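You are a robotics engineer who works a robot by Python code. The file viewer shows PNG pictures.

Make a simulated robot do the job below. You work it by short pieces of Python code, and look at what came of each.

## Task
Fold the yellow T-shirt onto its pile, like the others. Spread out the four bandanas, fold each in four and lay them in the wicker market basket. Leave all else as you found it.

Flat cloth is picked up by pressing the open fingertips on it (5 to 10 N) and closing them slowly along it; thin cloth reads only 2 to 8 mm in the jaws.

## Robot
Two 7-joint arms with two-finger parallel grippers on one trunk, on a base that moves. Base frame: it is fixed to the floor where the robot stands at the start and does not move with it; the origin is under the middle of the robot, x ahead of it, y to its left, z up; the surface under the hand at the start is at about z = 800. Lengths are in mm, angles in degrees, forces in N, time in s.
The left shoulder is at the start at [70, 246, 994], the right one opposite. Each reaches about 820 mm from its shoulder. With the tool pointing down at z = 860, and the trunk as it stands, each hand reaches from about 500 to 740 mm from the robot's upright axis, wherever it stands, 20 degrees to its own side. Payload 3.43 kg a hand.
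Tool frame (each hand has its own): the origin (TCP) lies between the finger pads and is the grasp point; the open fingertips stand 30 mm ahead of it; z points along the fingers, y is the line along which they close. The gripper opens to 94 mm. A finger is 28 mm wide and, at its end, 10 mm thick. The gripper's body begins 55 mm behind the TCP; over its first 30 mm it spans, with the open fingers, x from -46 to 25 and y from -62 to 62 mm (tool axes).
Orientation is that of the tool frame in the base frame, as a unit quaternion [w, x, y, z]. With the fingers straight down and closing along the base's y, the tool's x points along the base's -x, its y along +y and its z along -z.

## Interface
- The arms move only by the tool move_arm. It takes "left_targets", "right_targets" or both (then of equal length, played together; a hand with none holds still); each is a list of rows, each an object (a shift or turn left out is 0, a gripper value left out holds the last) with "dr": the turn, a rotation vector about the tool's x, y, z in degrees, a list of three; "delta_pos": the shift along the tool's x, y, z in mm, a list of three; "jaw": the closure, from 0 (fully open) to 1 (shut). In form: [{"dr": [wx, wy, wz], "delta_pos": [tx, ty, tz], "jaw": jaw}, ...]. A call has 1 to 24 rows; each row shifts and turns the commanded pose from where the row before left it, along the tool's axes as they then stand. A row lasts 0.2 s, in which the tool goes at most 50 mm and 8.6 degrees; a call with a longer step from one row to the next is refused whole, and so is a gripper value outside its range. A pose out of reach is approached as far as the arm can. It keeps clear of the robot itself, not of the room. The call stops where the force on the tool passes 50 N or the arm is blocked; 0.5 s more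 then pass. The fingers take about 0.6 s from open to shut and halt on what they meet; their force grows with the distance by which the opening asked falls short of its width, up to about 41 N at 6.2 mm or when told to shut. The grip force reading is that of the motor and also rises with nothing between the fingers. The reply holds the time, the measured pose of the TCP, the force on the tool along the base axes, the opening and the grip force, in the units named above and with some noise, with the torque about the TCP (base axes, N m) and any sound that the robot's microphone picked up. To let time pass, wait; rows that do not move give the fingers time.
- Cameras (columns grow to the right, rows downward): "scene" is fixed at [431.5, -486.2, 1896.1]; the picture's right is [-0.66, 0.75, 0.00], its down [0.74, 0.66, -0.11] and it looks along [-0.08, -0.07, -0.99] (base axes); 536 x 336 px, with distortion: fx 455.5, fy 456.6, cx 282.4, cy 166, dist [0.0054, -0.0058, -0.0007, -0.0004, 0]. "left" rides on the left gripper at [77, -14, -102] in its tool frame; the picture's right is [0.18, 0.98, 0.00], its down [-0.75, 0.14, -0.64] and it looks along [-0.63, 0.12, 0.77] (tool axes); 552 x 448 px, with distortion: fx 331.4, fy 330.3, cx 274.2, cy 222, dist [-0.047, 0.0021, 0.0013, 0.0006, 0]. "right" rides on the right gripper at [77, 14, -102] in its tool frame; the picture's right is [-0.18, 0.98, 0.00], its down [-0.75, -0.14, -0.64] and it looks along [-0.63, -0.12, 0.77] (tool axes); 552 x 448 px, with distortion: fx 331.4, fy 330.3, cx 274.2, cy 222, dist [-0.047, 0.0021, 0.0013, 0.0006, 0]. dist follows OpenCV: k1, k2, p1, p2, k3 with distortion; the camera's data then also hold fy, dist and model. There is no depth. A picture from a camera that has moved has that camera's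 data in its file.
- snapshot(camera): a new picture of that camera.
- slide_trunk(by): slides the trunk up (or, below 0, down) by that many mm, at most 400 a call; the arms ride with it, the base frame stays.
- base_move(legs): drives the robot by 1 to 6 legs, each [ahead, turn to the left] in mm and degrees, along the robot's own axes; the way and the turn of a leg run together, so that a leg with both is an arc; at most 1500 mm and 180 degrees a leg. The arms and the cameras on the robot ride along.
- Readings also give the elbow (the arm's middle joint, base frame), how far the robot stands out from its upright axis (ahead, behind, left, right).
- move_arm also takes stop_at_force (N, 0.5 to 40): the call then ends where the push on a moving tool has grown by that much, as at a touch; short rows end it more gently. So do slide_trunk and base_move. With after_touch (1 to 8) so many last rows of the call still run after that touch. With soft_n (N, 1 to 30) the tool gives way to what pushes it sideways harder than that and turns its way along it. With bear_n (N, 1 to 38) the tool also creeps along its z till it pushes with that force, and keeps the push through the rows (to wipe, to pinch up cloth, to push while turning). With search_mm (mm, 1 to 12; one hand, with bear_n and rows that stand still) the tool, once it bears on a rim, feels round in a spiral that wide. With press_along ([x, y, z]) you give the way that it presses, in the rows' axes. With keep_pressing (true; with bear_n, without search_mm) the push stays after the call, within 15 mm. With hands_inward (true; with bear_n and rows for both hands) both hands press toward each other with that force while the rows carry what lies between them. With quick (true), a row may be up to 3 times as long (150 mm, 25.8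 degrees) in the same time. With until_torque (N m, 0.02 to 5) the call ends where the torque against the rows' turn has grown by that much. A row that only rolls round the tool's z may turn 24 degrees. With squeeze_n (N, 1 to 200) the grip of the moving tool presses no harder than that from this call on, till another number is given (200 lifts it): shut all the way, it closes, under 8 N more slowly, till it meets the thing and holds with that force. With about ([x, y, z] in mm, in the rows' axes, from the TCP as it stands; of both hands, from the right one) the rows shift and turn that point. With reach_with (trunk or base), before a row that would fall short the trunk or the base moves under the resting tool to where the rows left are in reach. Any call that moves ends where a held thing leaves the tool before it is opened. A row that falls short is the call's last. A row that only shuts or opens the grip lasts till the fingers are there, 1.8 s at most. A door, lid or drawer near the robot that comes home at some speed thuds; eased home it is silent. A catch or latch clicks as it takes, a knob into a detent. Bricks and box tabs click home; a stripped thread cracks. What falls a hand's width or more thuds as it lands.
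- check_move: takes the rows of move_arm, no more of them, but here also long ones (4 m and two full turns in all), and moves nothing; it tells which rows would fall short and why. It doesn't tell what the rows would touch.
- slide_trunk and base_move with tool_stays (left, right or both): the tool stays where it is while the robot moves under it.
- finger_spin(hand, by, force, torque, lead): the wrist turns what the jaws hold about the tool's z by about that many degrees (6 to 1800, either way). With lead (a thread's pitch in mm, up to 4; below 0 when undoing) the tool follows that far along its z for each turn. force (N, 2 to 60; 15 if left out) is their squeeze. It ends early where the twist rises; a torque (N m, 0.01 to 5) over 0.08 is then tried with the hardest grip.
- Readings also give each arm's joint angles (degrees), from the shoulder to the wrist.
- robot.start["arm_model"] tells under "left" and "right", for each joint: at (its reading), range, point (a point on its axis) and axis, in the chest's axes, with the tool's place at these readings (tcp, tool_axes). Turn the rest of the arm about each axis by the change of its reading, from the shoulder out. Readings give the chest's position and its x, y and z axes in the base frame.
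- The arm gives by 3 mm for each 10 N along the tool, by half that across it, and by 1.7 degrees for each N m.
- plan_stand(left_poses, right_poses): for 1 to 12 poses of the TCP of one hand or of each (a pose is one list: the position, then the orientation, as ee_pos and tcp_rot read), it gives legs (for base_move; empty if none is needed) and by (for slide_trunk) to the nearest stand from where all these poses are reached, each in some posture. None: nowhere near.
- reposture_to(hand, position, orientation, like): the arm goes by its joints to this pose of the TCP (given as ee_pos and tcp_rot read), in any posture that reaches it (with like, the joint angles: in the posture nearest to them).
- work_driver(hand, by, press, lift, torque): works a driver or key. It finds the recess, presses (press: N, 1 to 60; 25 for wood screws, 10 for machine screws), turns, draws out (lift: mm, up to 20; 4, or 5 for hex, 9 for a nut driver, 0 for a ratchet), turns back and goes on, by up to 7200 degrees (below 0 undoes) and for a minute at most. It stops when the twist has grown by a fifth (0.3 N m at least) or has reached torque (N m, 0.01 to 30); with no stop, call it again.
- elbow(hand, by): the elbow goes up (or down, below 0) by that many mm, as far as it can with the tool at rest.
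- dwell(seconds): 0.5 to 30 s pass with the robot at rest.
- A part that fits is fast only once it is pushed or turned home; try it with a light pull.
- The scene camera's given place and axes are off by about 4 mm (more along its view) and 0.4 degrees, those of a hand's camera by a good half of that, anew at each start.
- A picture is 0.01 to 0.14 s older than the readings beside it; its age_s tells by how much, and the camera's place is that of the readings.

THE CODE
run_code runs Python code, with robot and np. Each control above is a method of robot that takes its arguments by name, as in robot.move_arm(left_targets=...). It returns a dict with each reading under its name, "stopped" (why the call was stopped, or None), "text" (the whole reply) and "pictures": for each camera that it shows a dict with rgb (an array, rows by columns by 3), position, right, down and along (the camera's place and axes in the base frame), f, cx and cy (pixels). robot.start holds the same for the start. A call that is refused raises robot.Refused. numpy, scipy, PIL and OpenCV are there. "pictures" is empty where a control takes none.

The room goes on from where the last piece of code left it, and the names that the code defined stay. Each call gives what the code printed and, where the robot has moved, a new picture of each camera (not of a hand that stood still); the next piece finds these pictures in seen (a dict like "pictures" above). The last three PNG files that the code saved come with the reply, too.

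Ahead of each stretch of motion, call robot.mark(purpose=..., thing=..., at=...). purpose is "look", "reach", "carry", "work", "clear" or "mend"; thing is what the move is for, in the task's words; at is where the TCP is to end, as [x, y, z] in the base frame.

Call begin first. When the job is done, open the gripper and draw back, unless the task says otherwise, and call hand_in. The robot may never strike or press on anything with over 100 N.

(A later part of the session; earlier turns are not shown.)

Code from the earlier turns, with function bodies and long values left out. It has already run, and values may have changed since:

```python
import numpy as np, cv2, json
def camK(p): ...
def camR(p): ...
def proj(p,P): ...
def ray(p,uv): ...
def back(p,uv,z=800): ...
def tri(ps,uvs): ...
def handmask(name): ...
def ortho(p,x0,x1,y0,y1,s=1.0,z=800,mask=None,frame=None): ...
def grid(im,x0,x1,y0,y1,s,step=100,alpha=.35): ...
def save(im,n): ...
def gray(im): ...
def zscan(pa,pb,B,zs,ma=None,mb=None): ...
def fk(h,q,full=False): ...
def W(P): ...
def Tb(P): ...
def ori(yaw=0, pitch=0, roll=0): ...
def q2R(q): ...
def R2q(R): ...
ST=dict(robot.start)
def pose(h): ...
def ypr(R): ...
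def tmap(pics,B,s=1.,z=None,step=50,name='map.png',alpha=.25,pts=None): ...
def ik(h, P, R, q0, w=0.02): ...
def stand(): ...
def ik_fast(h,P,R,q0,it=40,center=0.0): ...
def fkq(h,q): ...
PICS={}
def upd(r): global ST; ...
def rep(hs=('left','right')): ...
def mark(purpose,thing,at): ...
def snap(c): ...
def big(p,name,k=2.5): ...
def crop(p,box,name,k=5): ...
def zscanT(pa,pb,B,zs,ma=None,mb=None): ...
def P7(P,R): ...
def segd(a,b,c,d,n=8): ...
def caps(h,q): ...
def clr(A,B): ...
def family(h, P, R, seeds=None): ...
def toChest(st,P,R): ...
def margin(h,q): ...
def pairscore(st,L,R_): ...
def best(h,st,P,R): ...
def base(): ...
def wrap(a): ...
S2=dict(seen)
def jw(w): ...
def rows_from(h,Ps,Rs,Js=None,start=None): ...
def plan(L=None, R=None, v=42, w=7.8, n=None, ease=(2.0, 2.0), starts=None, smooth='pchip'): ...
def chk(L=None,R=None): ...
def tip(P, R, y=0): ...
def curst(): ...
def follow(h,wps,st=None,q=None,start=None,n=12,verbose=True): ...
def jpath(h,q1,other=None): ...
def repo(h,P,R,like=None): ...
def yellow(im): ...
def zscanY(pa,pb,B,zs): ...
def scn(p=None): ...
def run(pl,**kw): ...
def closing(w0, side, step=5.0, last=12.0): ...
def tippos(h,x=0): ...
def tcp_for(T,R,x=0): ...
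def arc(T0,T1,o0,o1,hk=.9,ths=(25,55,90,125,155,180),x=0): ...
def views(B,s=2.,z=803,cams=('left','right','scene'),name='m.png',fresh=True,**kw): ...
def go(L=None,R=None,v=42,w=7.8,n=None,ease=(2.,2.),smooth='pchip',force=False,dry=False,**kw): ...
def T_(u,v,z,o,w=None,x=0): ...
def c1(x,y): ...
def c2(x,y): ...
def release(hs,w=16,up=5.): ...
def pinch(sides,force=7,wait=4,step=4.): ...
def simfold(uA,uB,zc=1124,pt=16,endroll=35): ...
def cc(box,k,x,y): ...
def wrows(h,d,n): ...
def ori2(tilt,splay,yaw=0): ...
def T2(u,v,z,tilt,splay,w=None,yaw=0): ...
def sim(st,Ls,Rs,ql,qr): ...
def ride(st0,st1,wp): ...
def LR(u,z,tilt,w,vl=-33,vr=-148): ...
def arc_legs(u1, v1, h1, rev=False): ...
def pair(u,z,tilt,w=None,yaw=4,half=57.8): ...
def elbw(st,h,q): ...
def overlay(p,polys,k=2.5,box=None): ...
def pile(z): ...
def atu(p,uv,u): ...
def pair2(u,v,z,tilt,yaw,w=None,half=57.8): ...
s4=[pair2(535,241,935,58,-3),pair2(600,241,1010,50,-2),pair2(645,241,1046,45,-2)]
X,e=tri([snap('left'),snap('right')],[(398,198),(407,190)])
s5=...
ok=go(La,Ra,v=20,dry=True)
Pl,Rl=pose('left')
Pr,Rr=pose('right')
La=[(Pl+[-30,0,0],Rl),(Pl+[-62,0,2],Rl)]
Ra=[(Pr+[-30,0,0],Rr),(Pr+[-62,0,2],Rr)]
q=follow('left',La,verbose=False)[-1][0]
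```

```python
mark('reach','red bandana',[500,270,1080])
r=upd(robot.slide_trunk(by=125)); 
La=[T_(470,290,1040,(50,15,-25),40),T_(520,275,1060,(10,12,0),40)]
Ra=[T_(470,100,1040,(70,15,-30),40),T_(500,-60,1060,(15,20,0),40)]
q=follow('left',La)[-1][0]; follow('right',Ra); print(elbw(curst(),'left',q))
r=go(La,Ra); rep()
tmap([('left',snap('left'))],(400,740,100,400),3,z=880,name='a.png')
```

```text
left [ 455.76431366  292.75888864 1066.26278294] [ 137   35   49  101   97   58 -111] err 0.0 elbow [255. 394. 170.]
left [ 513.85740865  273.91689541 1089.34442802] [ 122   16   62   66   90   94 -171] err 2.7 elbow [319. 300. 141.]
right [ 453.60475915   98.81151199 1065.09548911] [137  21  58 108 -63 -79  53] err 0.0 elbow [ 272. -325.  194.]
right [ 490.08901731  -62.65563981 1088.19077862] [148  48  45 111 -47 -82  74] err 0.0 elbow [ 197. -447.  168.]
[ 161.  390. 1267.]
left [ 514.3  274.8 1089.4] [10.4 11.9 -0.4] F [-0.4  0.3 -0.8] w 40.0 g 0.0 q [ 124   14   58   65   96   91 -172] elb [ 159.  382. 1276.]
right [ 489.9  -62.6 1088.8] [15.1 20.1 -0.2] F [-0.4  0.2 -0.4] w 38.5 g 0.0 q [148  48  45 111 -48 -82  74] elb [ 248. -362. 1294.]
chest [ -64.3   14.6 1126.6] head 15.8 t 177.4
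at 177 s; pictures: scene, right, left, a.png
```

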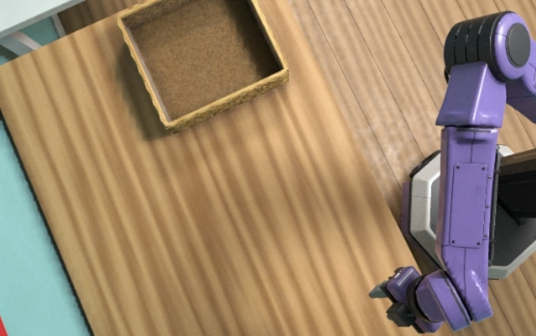

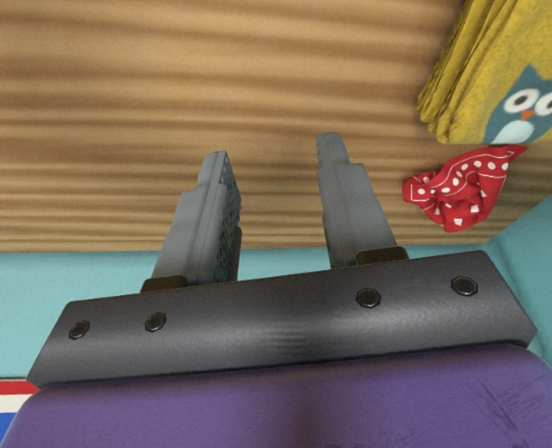

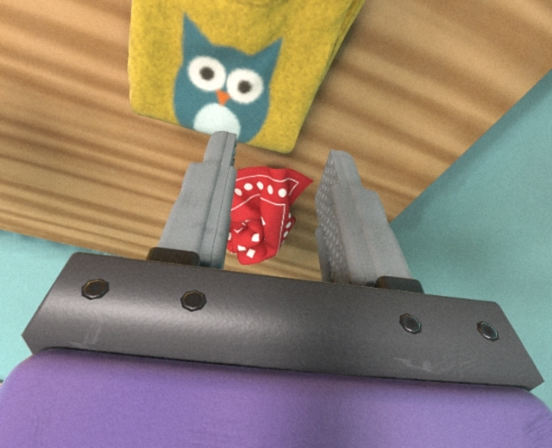

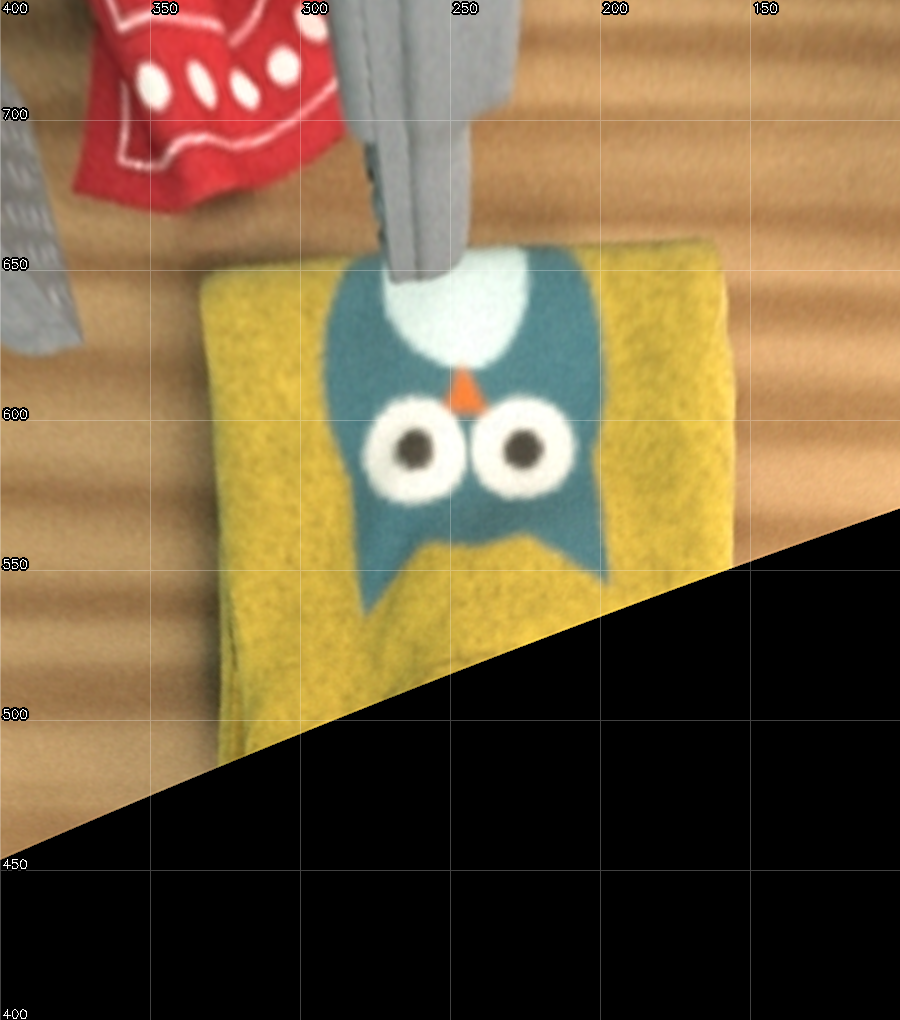

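```python
pl_=snap('left'); pr=snap('right')
crop(pl_,(210,150,330,280),'a.png',7); crop(pr,(390,130,540,245),'b.png',7)
X,e=tri([pl_,pr],[(313,180),(528,147)]); print('corner',Tb(X).round(),np.round(e,1))
tmap([('right',pr)],(680,1080,150,550),2.5,z=803,name='c.png')
print('bed item',Tb(back(S2['right'],[(20,340)],550)).round())
```

```text
corner [749. 413. 797.] [1.1 1.1]
bed item [[ 1284. -1872.   550.]]
at 177 s; pictures: a.png, b.png, c.png
```

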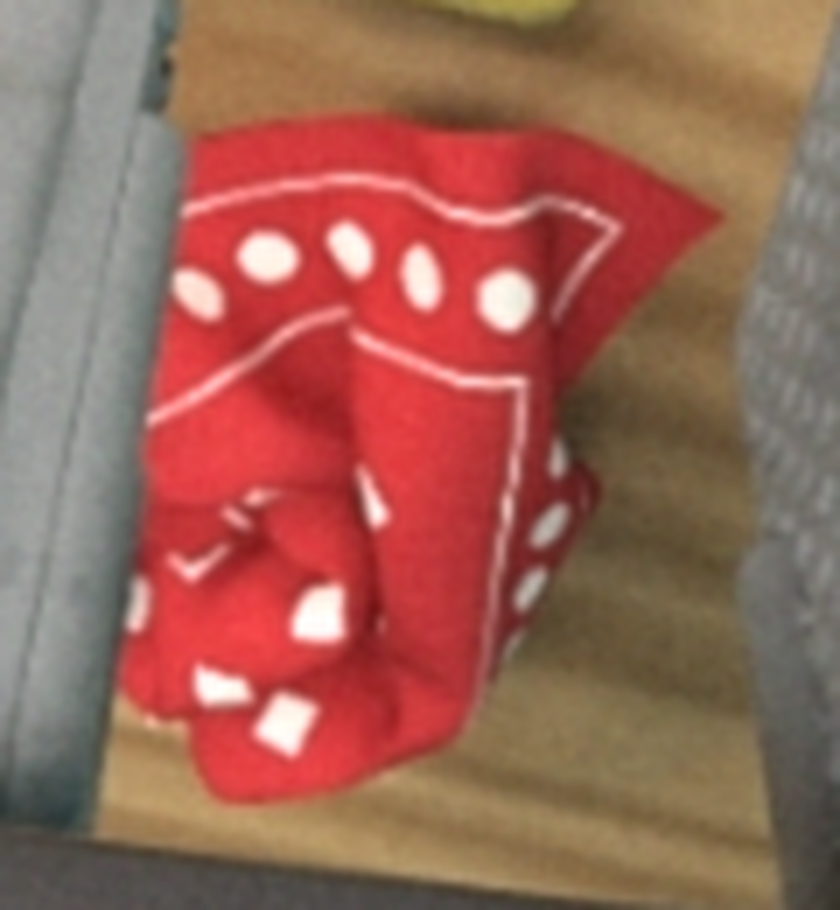

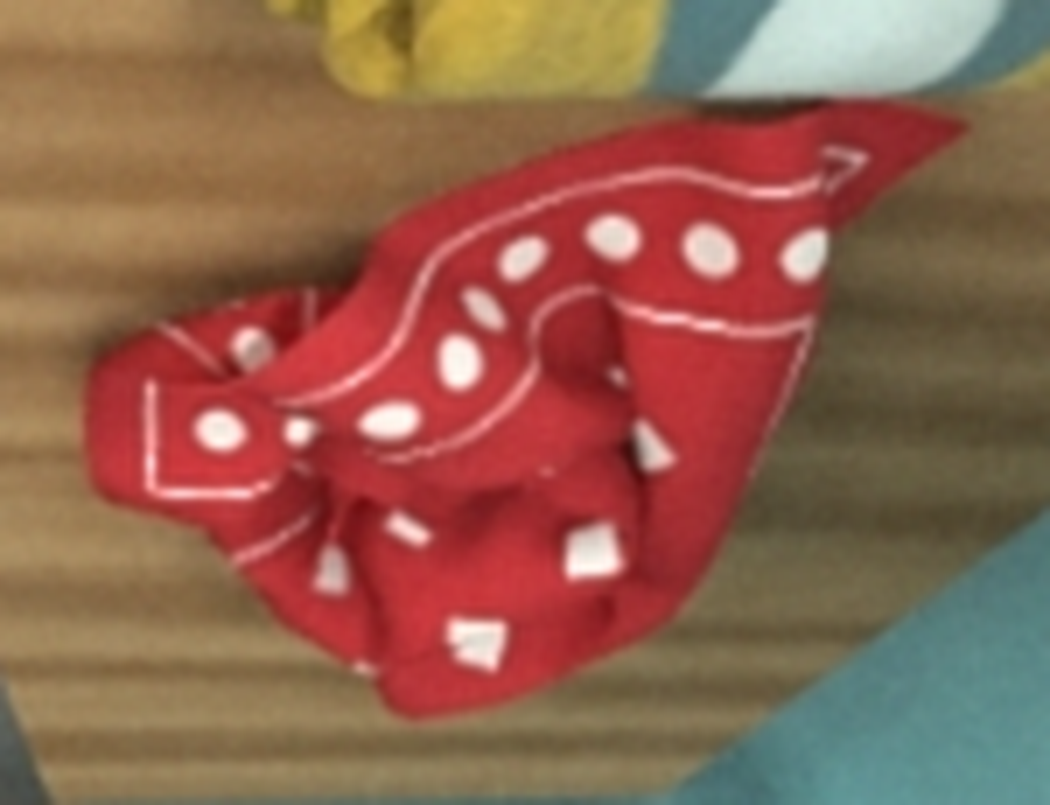

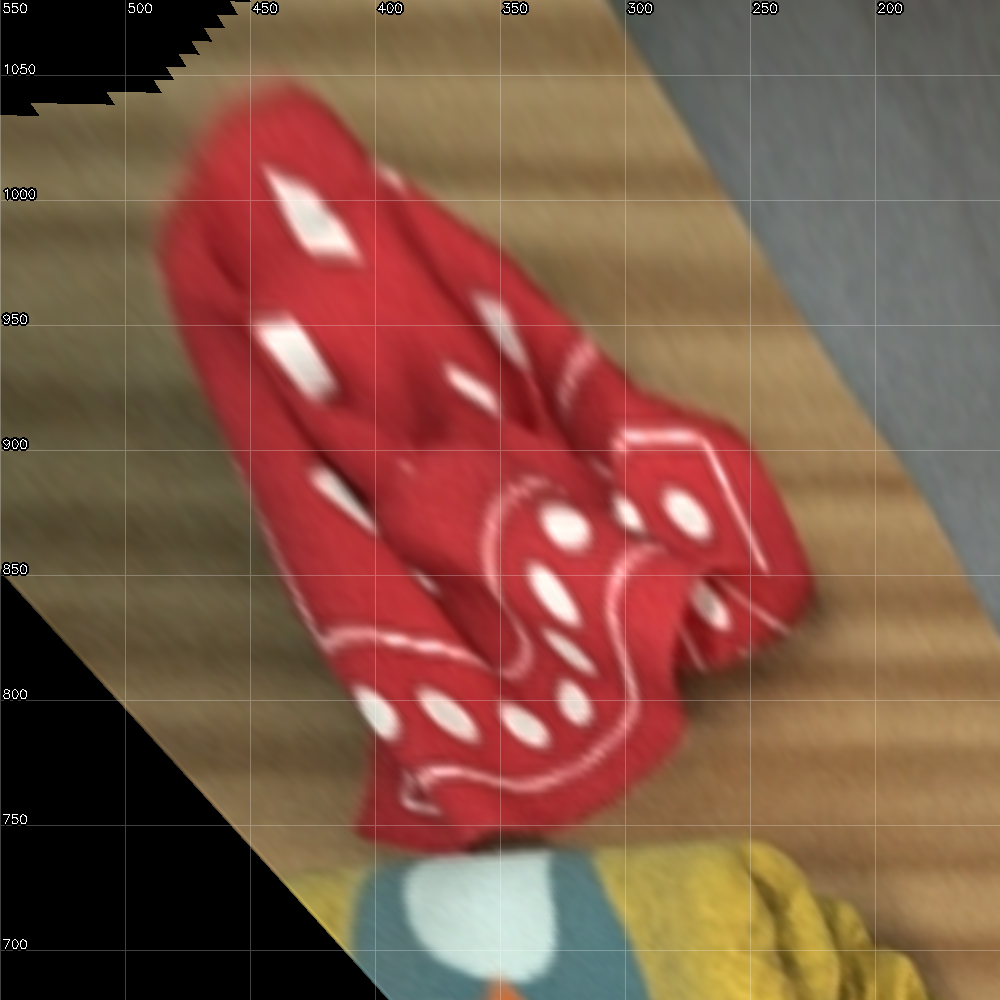

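```python
P1L=PICS['left']; P1R=PICS['right']
mark('reach','red bandana',[798,355,1089])
r=upd(robot.base_move(legs=[[295,0]])); rep(); print(base())
big(snap('left'),'a.png',2.5)
```

```text
left [ 790.9  348.5 1090. ] [10.2 11.9 -0.4] F [-0.   0.1 -0.1] w 40.0 g 0.2 q [ 125   14   58   65   96   91 -172] elb [ 437.  458. 1276.]
right [ 765.1   11.5 1089. ] [14.7 20.1 -0.1] F [-0.8  0.  -0.5] w 38.5 g 0.0 q [148  48  45 111 -48 -82  74] elb [ 522. -286. 1294.]
chest [ 211.1   91.6 1126.6] head 15.5 t 180.1
(np.float64(210.3671078402035), np.float64(92.01222711655336), np.float64(15.600000000000001))
at 180 s; pictures: scene, right, left, a.png
```

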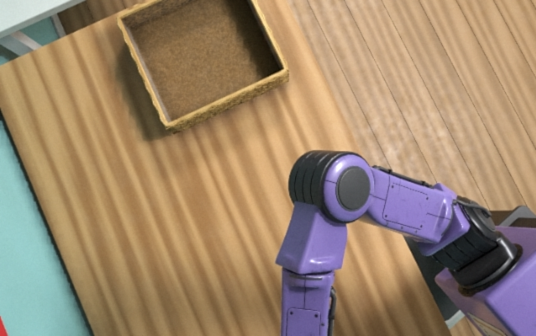

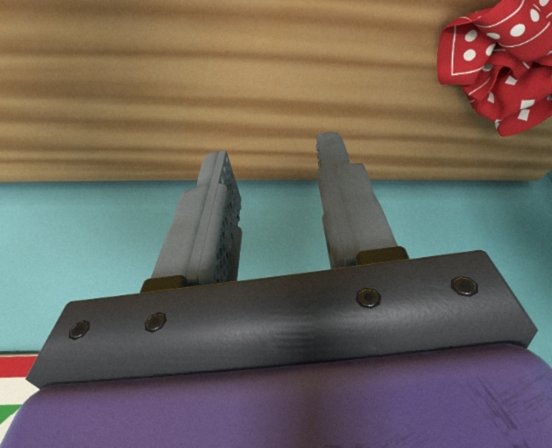

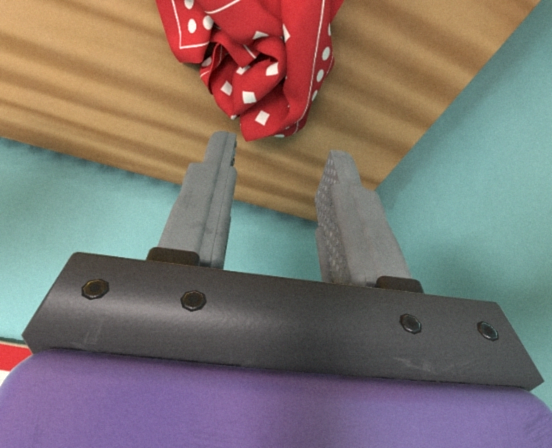

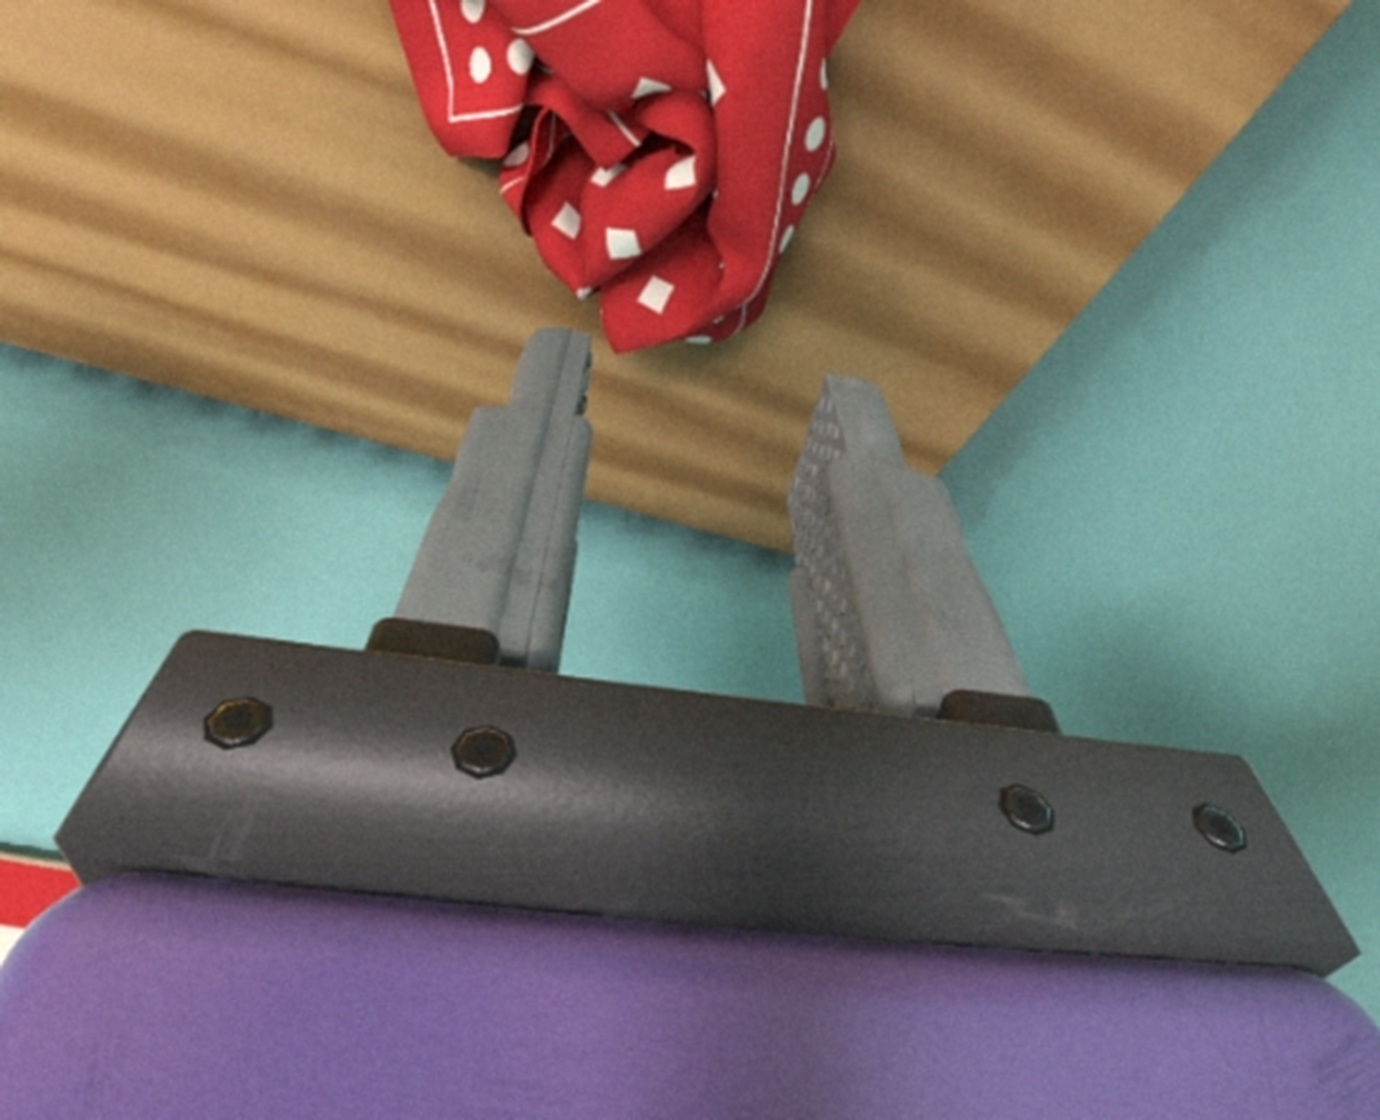

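```python
P2L=PICS['left']; P2R=snap('right')
crop(P2R,(420,0,552,145),'a.png',7)
def T3(ps,uvs,nm=''):
    X,e=tri(ps,uvs); print(nm,Tb(X).round(1),np.round(e,1)); return Tb(X)
T3([P2L,P2R,P1R],[(180,48),(451,75),(390+150/7,130+492/7)],'B line corner')
T3([P2L,P2R,P1R],[(192,25.5),(470,55),(390+220/7,130+430/7)],'dot')
T3([P2L,P2R],[(179,62),(441,83)],'B tip')
T3([P1L,P1R],[(210+620/7,150+230/7),(390+866/7,130+158/7)],'A line corner')
T3([P1L,P1R],[(210+508/7,150+300/7),(390+808/7,130+255/7)],'A dot')
T3([P1L,P1R],[(210+422/7,150+278/7),(390+710/7,130+250/7)],'A dot2')
T3([P2L,P2R],[(249,97),(523,114)],'top diamond')
```

```text
B line corner [890.8 260.5 812. ] [2.4 1.4 1.4]
dot [863.1 268.9 811. ] [2.1 1.1 1.1]
B tip [911.7 261.1 800.3] [0.5 0.5]
A line corner [761.8 394.4 799.1] [1.1 1.1]
A dot [767.6 370.2 825.4] [1.5 1.5]
A dot2 [776.3 353.1 817.4] [1.3 1.3]
top diamond [895.4 343.5 862.2] [7.6 7.6]
at 180 s; pictures: a.png
```

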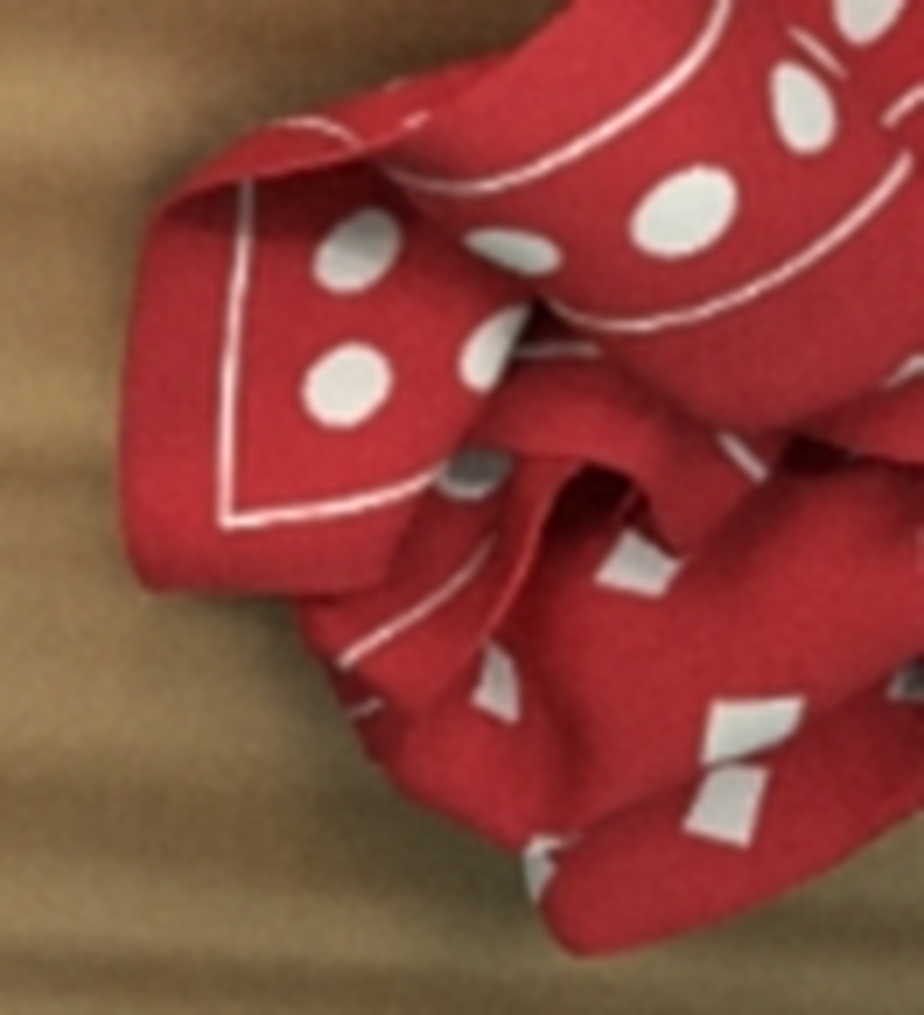

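```python
s0=curst()
for d,dh in ((45,12),(60,14)):
    a=np.radians(s0[2]+dh/2); st=(s0[0]+d*np.cos(a),s0[1]+d*np.sin(a),s0[2]+dh,s0[3]); print(np.round(st))
    La=[T_(770,395,930,(37,5,0),34),T_(757,399,802,(37,0,0),34)]
    Ra=[T_(870,200,960,(55,8,0),40),T_(895,258,900,(72,0,0),40),T_(895,258,802,(72,0,0),40)]
    q=follow('left',La,st=st)[-1][0]; follow('right',Ra,st=st); print(elbw(st,'left',q), 'elbow after drive',elbw(st,'left',np.array(ST['left_joint angles'])), ride(s0,st,pose('left'))[0].round())
```

```text
[ 253.  108.   28. 1127.]
left [767.91182987 393.42645094 959.88584094] [ 113    5   57   67   96   85 -144] err 0.2 elbow [343. 246. 100.]
left [757. 399. 832.] [  99    3   54   62   95   76 -143] err 0.1 elbow [360. 240.  27.]
right [867.60520766 196.5798821  989.70804206] [122  37  53  86 -42 -82  35] err 0.3 elbow [ 288. -401.  114.]
right [895. 258. 930.] [105  19  58  58 -36 -91  14] err 0.3 elbow [ 346. -315.   60.]
right [895. 258. 832.] [ 95  16  56  54 -43 -80  10] err 0.1 elbow [ 355. -303.    9.]
[ 461.  487. 1154.] elbow after drive [ 397.  514. 1276.] [ 767.  480. 1090.]
[ 267.  115.   30. 1127.]
left [767.91182987 393.42645094 959.88584094] [ 114    3   58   69   96   84 -142] err 0.2 elbow [342. 238. 103.]
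left [757. 399. 832.] [  99    2   54   64   95   75 -141] err 0.1 elbow [359. 233.  30.]
right [867.60520766 196.5798821  989.70804206] [125  42  51  93 -44 -81  38] err 0.3 elbow [ 269. -423.  118.]
right [895. 258. 930.] [109  25  56  68 -38 -88  18] err 0.3 elbow [ 334. -346.   73.]
right [895. 258. 832.] [ 99  23  54  64 -45 -77  13] err 0.1 elbow [ 346. -335.   24.]
[ 464.  494. 1157.] elbow after drive [ 396.  525. 1276.] [ 767.  504. 1090.]
at 180 s; pictures: none, as the robot has not moved
```

```python
mark('reach','red bandana, two corners',[757,399,880])
r=upd(robot.base_move(legs=[[45,12]]))
La=[T_(765,420,980,(32,5,0),36),T_(752,397,880,(37,0,0),34)]
Ra=[T_(850,190,980,(50,10,0),40),T_(888,250,890,(72,0,0),40)]
r=go(La,Ra); rep()
tmap([('left',snap('left'))],(720,820,340,450),8,z=801,name='a.png',step=10,alpha=.15)
tmap([('right',snap('right'))],(820,940,210,330),8,z=808,name='b.png',step=10,alpha=.15)
```

```text
left [751.8 397.6 909.7] [37.1 -0.2 -0.3] F [-0.2  0.1  0.3] w 33.7 g 0.0 q [ 108    7   57   68   96   83 -144] elb [ 446.  499. 1199.]
right [888.3 251.1 919.6] [71.8 -0.   0.3] F [-0.3  0.1 -0.5] w 38.5 g 0.0 q [106  20  56  62 -36 -88  14] elb [ 706.  -19. 1190.]
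chest [ 253.5  108.1 1125.8] head 27.4 t 184.3
at 184 s; pictures: scene, right, left, a.png, b.png
```

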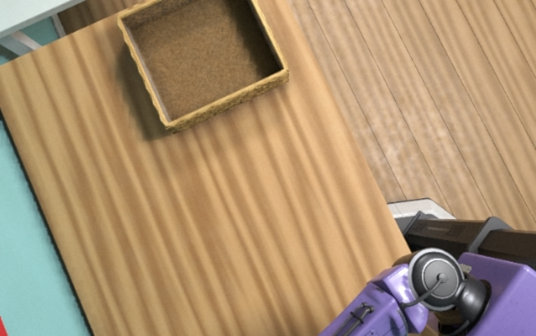

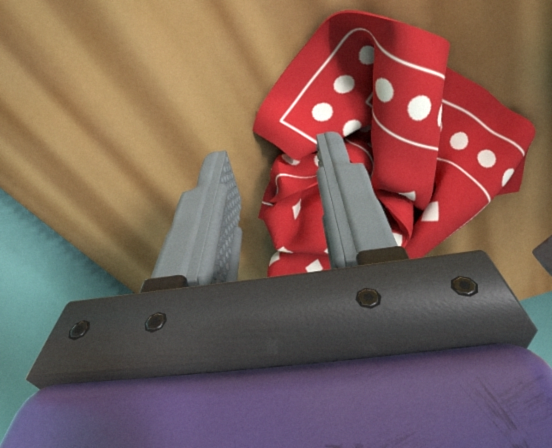

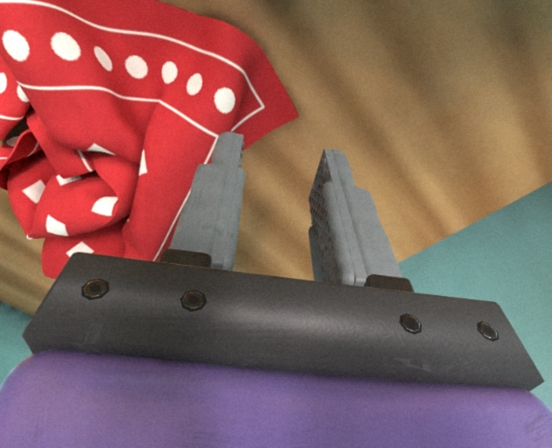

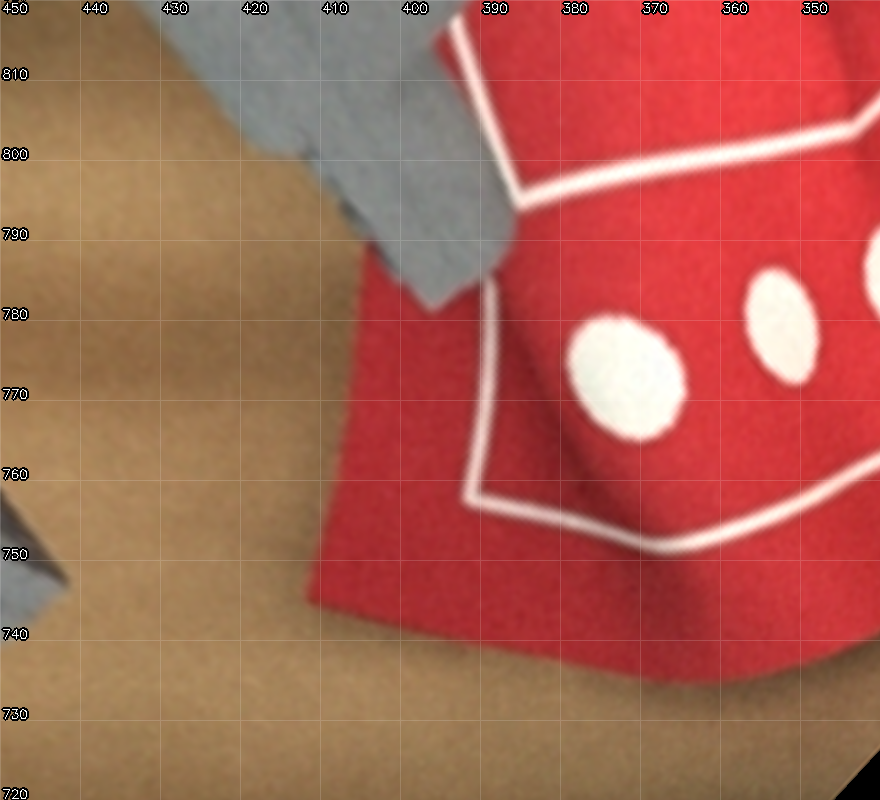

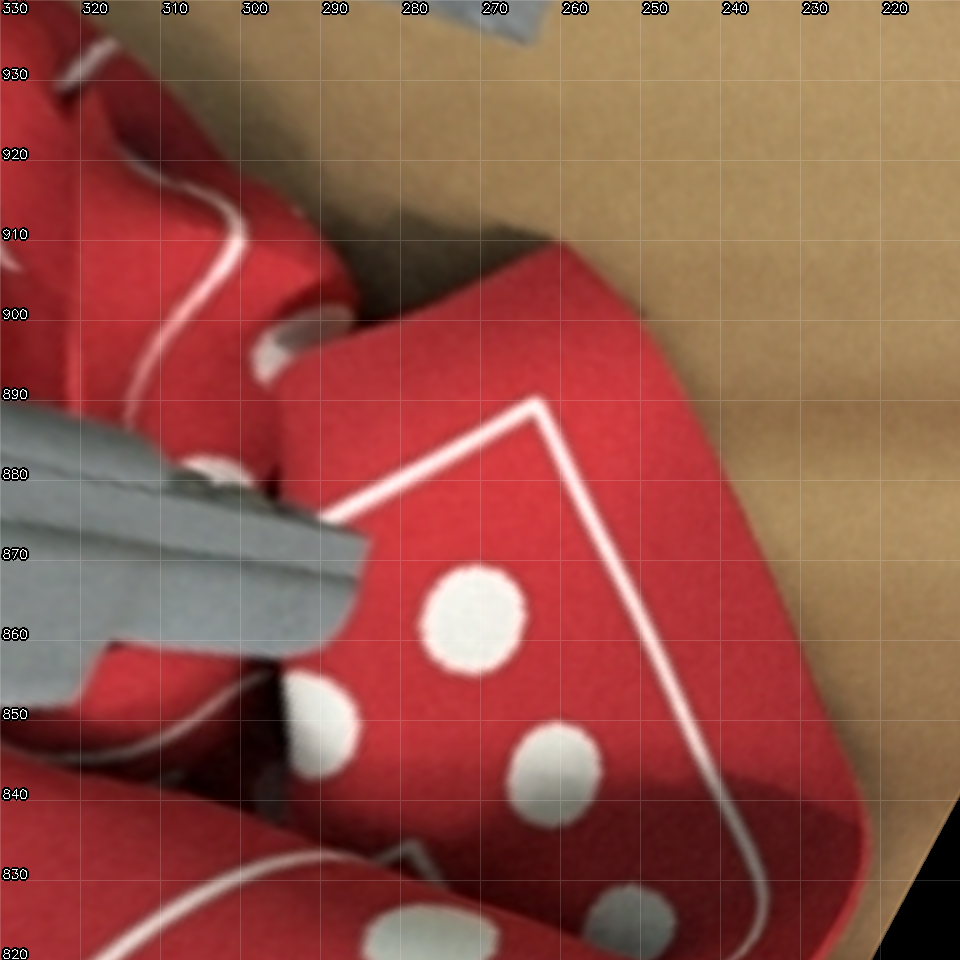

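```python
La=[T_(751,402.5,840,(34,0,0),29),T_(750.8,402.7,805,(33,0,0),29)]
Ra=[T_(899,260,845,(80,0,0),29),T_(900.5,261.5,805,(82,0,0),29)]
r=go(La,Ra,v=22); rep()
r=pinch({'left':-1,'right':1},force=6,wait=5); rep(); print(tippos('left'),tippos('right'))
```

```text
left [750.9 403.2 835. ] [32.7 -0.1  0.4] F [-0.3 -0.2  0.4] w 30.7 g 0.1 q [  99    6   55   64   94   77 -146] elb [ 457.  496. 1157.]
right [901.  261.3 835.4] [81.9 -0.1 -0.1] F [-0.6  0.4 -0.3] w 30.0 g 0.1 q [ 94  15  58  51 -42 -82  -1] elb [ 706.    9. 1133.]
chest [ 253.6  108.1 1126.7] head 27.4 t 185.9
['left_mean force: [-0.64, 2.02, 5.84]', 'right_mean force: [1.32, -0.33, 5.26]']
left [757.2 392.6 831.8] [33.   0.3  0.3] F [-0.9  1.7  4.6] w 1.9 g 40.9 q [  98    3   55   62   94   77 -146] elb [ 463.  485. 1151.]
right [889.2 262.8 832.8] [82.2  0.1 -0.2] F [-0.5 -0.1  6.7] w 0.0 g 31.8 q [ 95  16  56  54 -43 -80   0] elb [ 708.    5. 1137.]
chest [ 252.   107.8 1126.8] head 27.4 t 188.8
[757.21993138 392.76663423 801.80078045] [889.29541678 262.88857203 802.80030001]
at 189 s; pictures: scene, right, left
```

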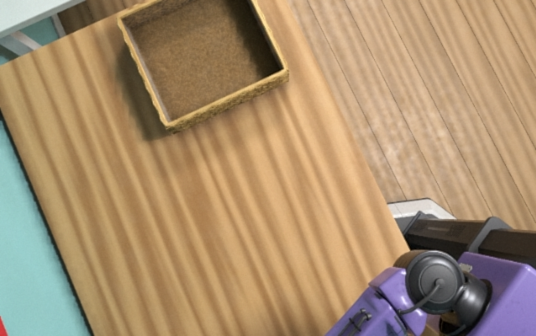

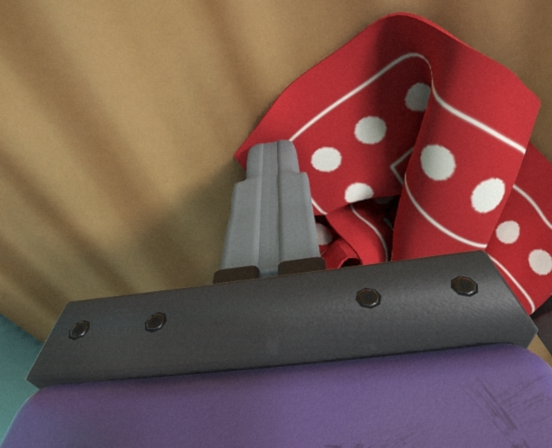

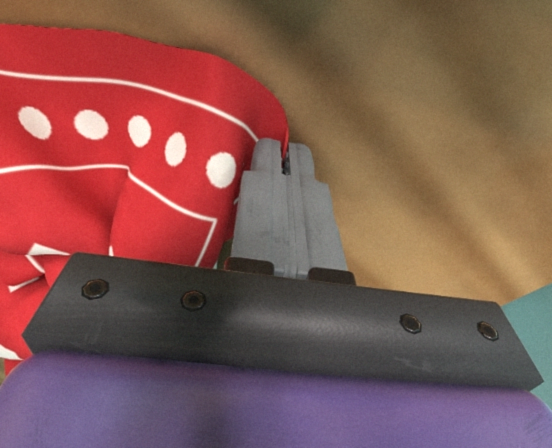

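```python
mark('mend','red bandana, second corner',[902,261,833])
r=go(None,[T_(890,263,812,(82,0,1),0),T_(902,261,818,(82,0,5),31)],v=9,ease=(0,1)); rep(('right',))
tmap([('right',snap('right'))],(840,940,220,320),8,z=804,name='b.png',step=10,alpha=.15)
```

```text
right [903.4 260.  844.4] [82.2 -0.1  5.1] F [-1.1  0.6 -1.3] w 30.7 g 0.2 q [ 92  13  59  42 -34 -89  -5] elb [ 702.   20. 1124.]
chest [ 252.5  107.8 1126.8] head 27.4 t 190.2
at 190 s; pictures: scene, right, b.png
```

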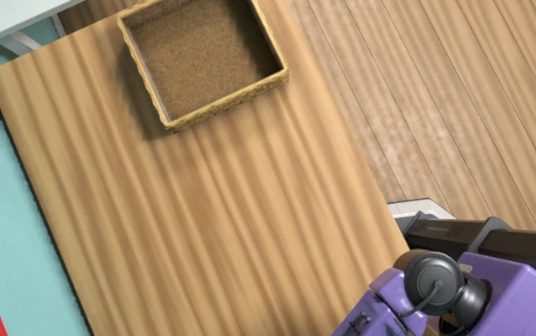

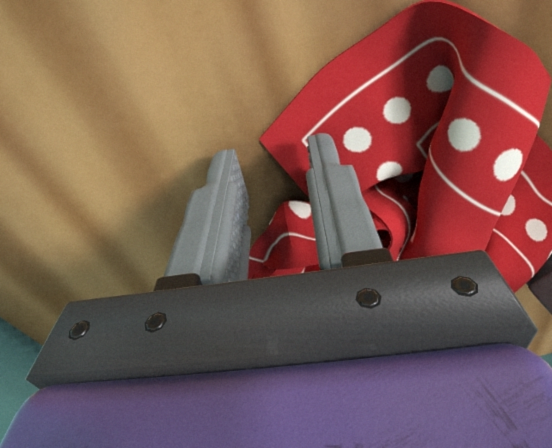

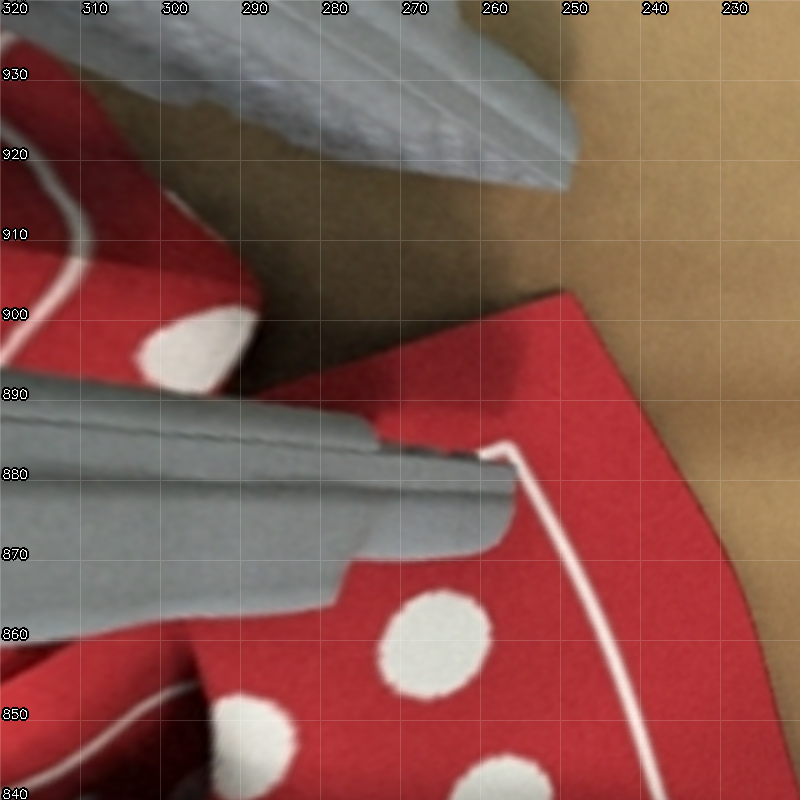

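```python
r=go(None,[T_(894,253,812,(72,0,4),30),T_(893.8,253,805,(70,0,4),30)],v=8,ease=(1,1))
r=pinch({'right':1},force=7,wait=5); rep(('right',)); print(tippos('right'))
```

```text
['left_mean force: [-0.04, 1.39, 5.43]', 'right_mean force: [1.63, -0.44, 6.38]']
right [884.7 256.6 832.1] [69.8  0.3  3.6] F [ 1.5 -0.1  6.2] w 1.9 g 41.0 q [ 96  16  54  54 -37 -80  10] elb [7.08e+02 1.00e+00 1.14e+03]
chest [ 252.1  107.6 1126.7] head 27.4 t 193.8
[882.95699269 257.36606255 802.15996762]
at 194 s; pictures: scene, right
```

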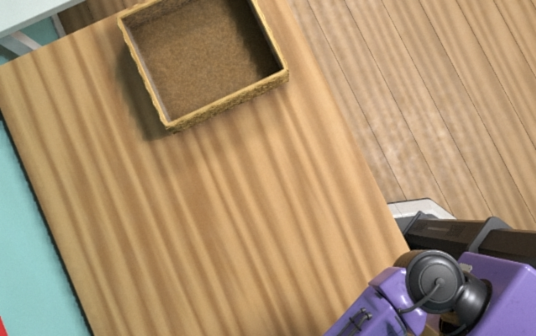

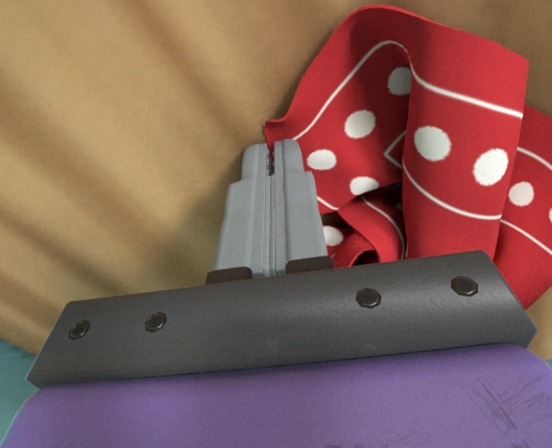

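```python
def CF(x,y,z,o,w=None,st=None):
    st=curst() if st is None else st; a=np.radians(st[2])
    return T_(st[0]+x*np.cos(a)-y*np.sin(a),st[1]+x*np.sin(a)+y*np.cos(a),z,(o[0]+st[2],o[1],o[2]),w)
def inchest(P):
    st=curst(); a=np.radians(st[2]); d=np.array(P)[:2]-st[:2]; return np.array([d[0]*np.cos(a)+d[1]*np.sin(a),-d[0]*np.sin(a)+d[1]*np.cos(a),P[2]])
print(inchest(tippos('left')),inchest(tippos('right')))
La=[CF(578,35,880,(10,0,0)),CF(560,55,1010,(28,0,-10)),CF(540,70,1130,(45,0,-18))]
Ra=[CF(620,-165,880,(28,0,2)),CF(580,-175,1010,(-10,0,10)),CF(540,-180,1130,(-45,0,18))]
q=follow('left',La)[-1][0]; follow('right',Ra); print(elbw(curst(),'left',q))
mark('work','red bandana: lift and spread',La[-1][0])
r=go(La,Ra,v=35); r=upd(robot.slide_trunk(by=120)); rep()
```

```text
[579.86200234  20.41577861 801.70078045] [ 629.0191955  -157.34103606  802.15996762]
left [749.15778966 404.66102422 910.        ] [ 108    8   57   68   95   83 -144] err 0.0 elbow [351. 262.  72.]
left [ 719.68602295  417.0942333  1039.54423259] [ 122   22   63   83   99   85 -126] err 0.2 elbow [313. 332. 135.]
left [ 690.47855417  421.05476596 1158.53169549] [ 135   29   66   88  100   89 -109] err 0.1 elbow [267. 365. 179.]
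right [879.33515788 245.8214492  909.98172481] [108  20  51  65 -33 -83  28] err 0.1 elbow [ 341. -325.   70.]
right [ 849.11804477  214.16117073 1039.54423259] [130  30  46  81 -21 -85  66] err 0.2 elbow [ 283. -374.  151.]
right [ 811.54334187  187.45159336 1158.53169549] [154  35  39  93 -16 -81 101] err 0.2 elbow [ 201. -396.  213.]
[ 321.  554. 1306.]
left [ 692.2  422.2 1274.2] [ 72.4  -0.1 -17.7] F [-0.1 -0.5 -0.5] w 1.9 g 40.7 q [ 134   30   66   89   99   89 -109] elb [ 323.  555. 1424.]
right [ 812.5  189.7 1274.7] [-17.6  -0.2  17.8] F [-1.  -0.7 -1.5] w 1.9 g 41.3 q [153  35  39  93 -16 -81 101] elb [ 615. -150. 1458.]
chest [ 253.6  108.2 1246.7] head 27.4 t 199.3
at 199 s; pictures: scene, right, left
```

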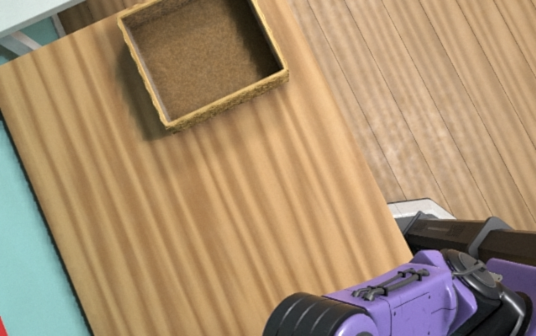

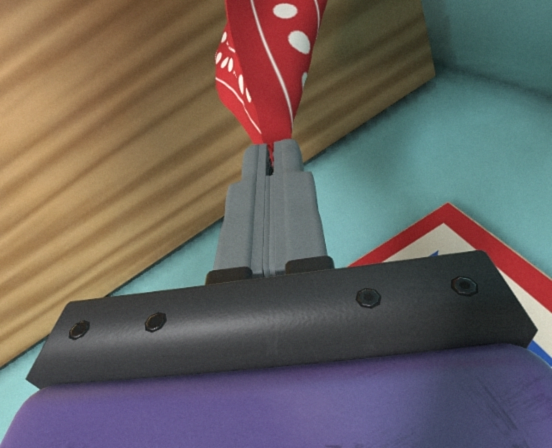

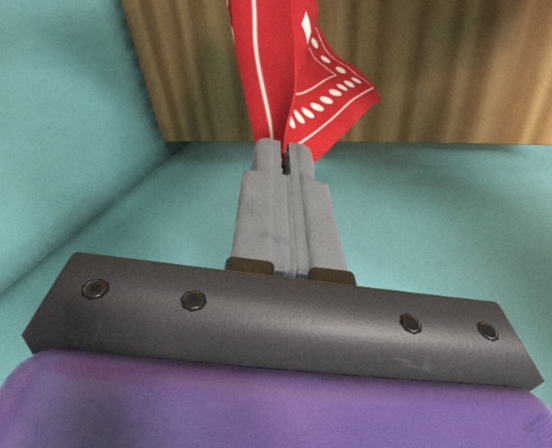

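```python
tl,tr=tippos('left'),tippos('right'); d=(tr-tl); print(np.linalg.norm(d)); d[2]=0; d/=np.linalg.norm(d)
r=run({'right':wrows('right',d*110,16)},stop_at_force=3); rep()
print('span',np.linalg.norm(tippos('left')-tippos('right')))
```

```text
248.75823957720743
STOPPED: stopped in row 14 (right hand): the force on the tool changed by as much as was asked; the commanded pose now lies on the row's line, as far along as the tool got
["stopped in row 14 (right hand): the force on the tool changed by as much as was asked; the commanded pose now lies on the row's line, as far along as the tool got"]
left [ 692.4  421.6 1274.7] [ 72.3  -0.2 -17.8] F [ 0.5 -2.1 -0.5] w 1.9 g 41.2 q [ 134   29   66   89  100   89 -109] elb [ 324.  556. 1425.]
right [ 852.7  114.  1274.9] [-17.6  -0.3  17.8] F [-1.7  1.9 -1.5] w 1.9 g 40.8 q [156  44  34  92 -17 -87  95] elb [ 615. -195. 1438.]
chest [ 253.3  108.7 1247.3] head 27.4 t 205.9
span 333.67951058422943
at 206 s; pictures: scene, right
```

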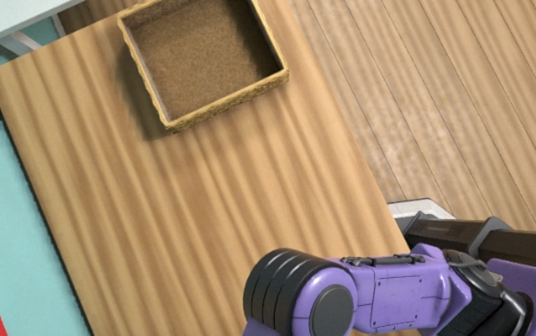

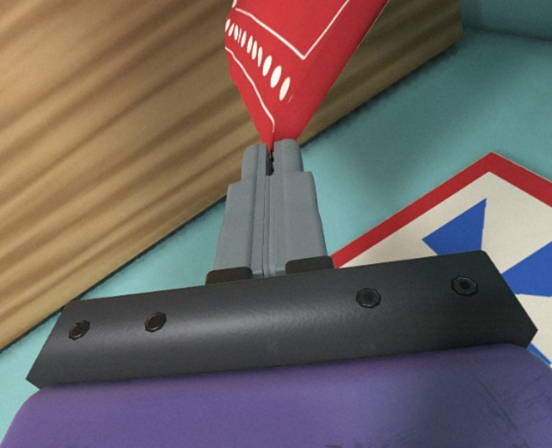

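```python
Pl,Rl=pose('left'); Pr,Rr=pose('right')
mark('carry','red bandana to the free table',[650,-205,1300])
r=go([(Pl+[0,0,35],Rl)],[(Pr+[0,0,35]-d*7,Rr)],v=15)
def drive_to(u1,v1,h1,rev=False):
    u,v,h=base(); du,dv=u1-u,v1-v; a=np.degrees(np.arctan2(dv,du))+(180 if rev else 0); L=np.hypot(du,dv)
    return [[0,float(wrap(a-h))],[float(-L if rev else L),0],[0,float(wrap(h1-a))]]
r=upd(robot.base_move(legs=[[-150,-25]])); print(base())
legs=drive_to(110,-350,0); print(legs)
r=upd(robot.base_move(legs=legs[:2])); rep(); print(base())
```

```text
(np.float64(112.08315572469786), np.float64(68.57241575730819), np.float64(2.700000000000003))
[[0, -92.98514790078394], [418.57759946117784, 0], [0, 90.28514790078395]]
left [ 134.5 -892.3 1309.7] [-47.9  -0.2 -17.7] F [-0.3  0.2 -0.7] w 1.9 g 40.9 q [ 137   27   67   84  100   94 -113] elb [ 428. -635. 1436.]
right [-205.7 -875.2 1309.2] [-138.    -0.3   17.8] F [ 1.2  0.8 -1. ] w 1.9 g 40.9 q [157  40  35  88 -12 -92  96] elb [-344. -512. 1451.]
chest [  86.1 -355.  1247.3] head -93.0 t 217.2
(np.float64(86.68374292726567), np.float64(-353.8629518784352), np.float64(-93.0))
at 217 s; pictures: scene, right, left
```

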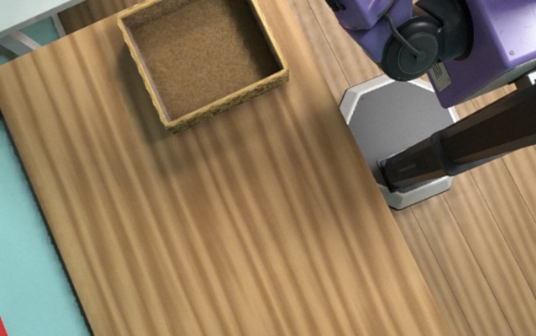

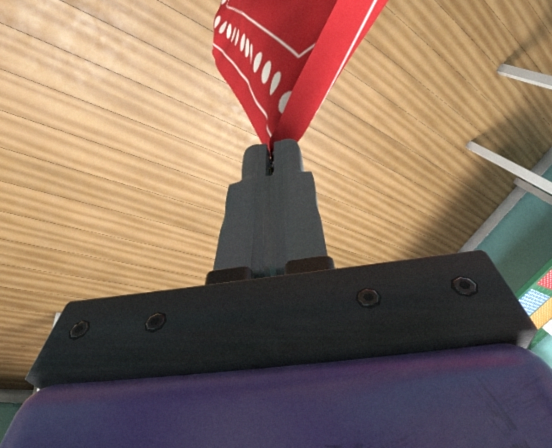

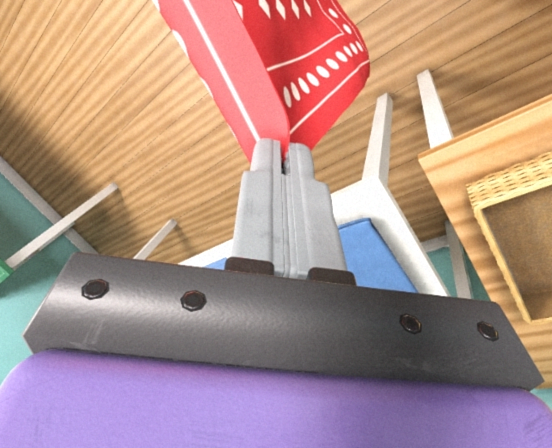

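```python
ROOM=[('left',seen['left']),('right',seen['right'])]
tmap(ROOM,(-1800,1300,-2800,-200),.45,z=0,step=200,name='a.png')
r=upd(robot.base_move(legs=[[0,91]])); rep(); print(base()); print(inchest(tippos('left')),inchest(tippos('right')))
```

```text
left [ 622.3 -290.4 1310.2] [ 43.9   0.  -17.7] F [-0.5  0.1 -0.3] w 1.9 g 40.9 q [ 137   27   67   84  100   94 -113] elb [ 358.   -4. 1436.]
right [ 614.3 -631.  1310.2] [-46.1  -0.4  17.8] F [-0.6  0.4 -1.3] w 1.9 g 40.3 q [157  40  35  87 -11 -92  95] elb [ 257. -779. 1451.]
chest [  86.2 -353.5 1247.3] head -1.4 t 224.6
(np.float64(88.7548567891492), np.float64(-355.91489909293995), np.float64(-1.5))
[ 540.93663952   69.56282867 1281.615025  ] [ 540.91533958 -258.04731699 1281.63259607]
at 225 s; pictures: scene, right, left, a.png
```

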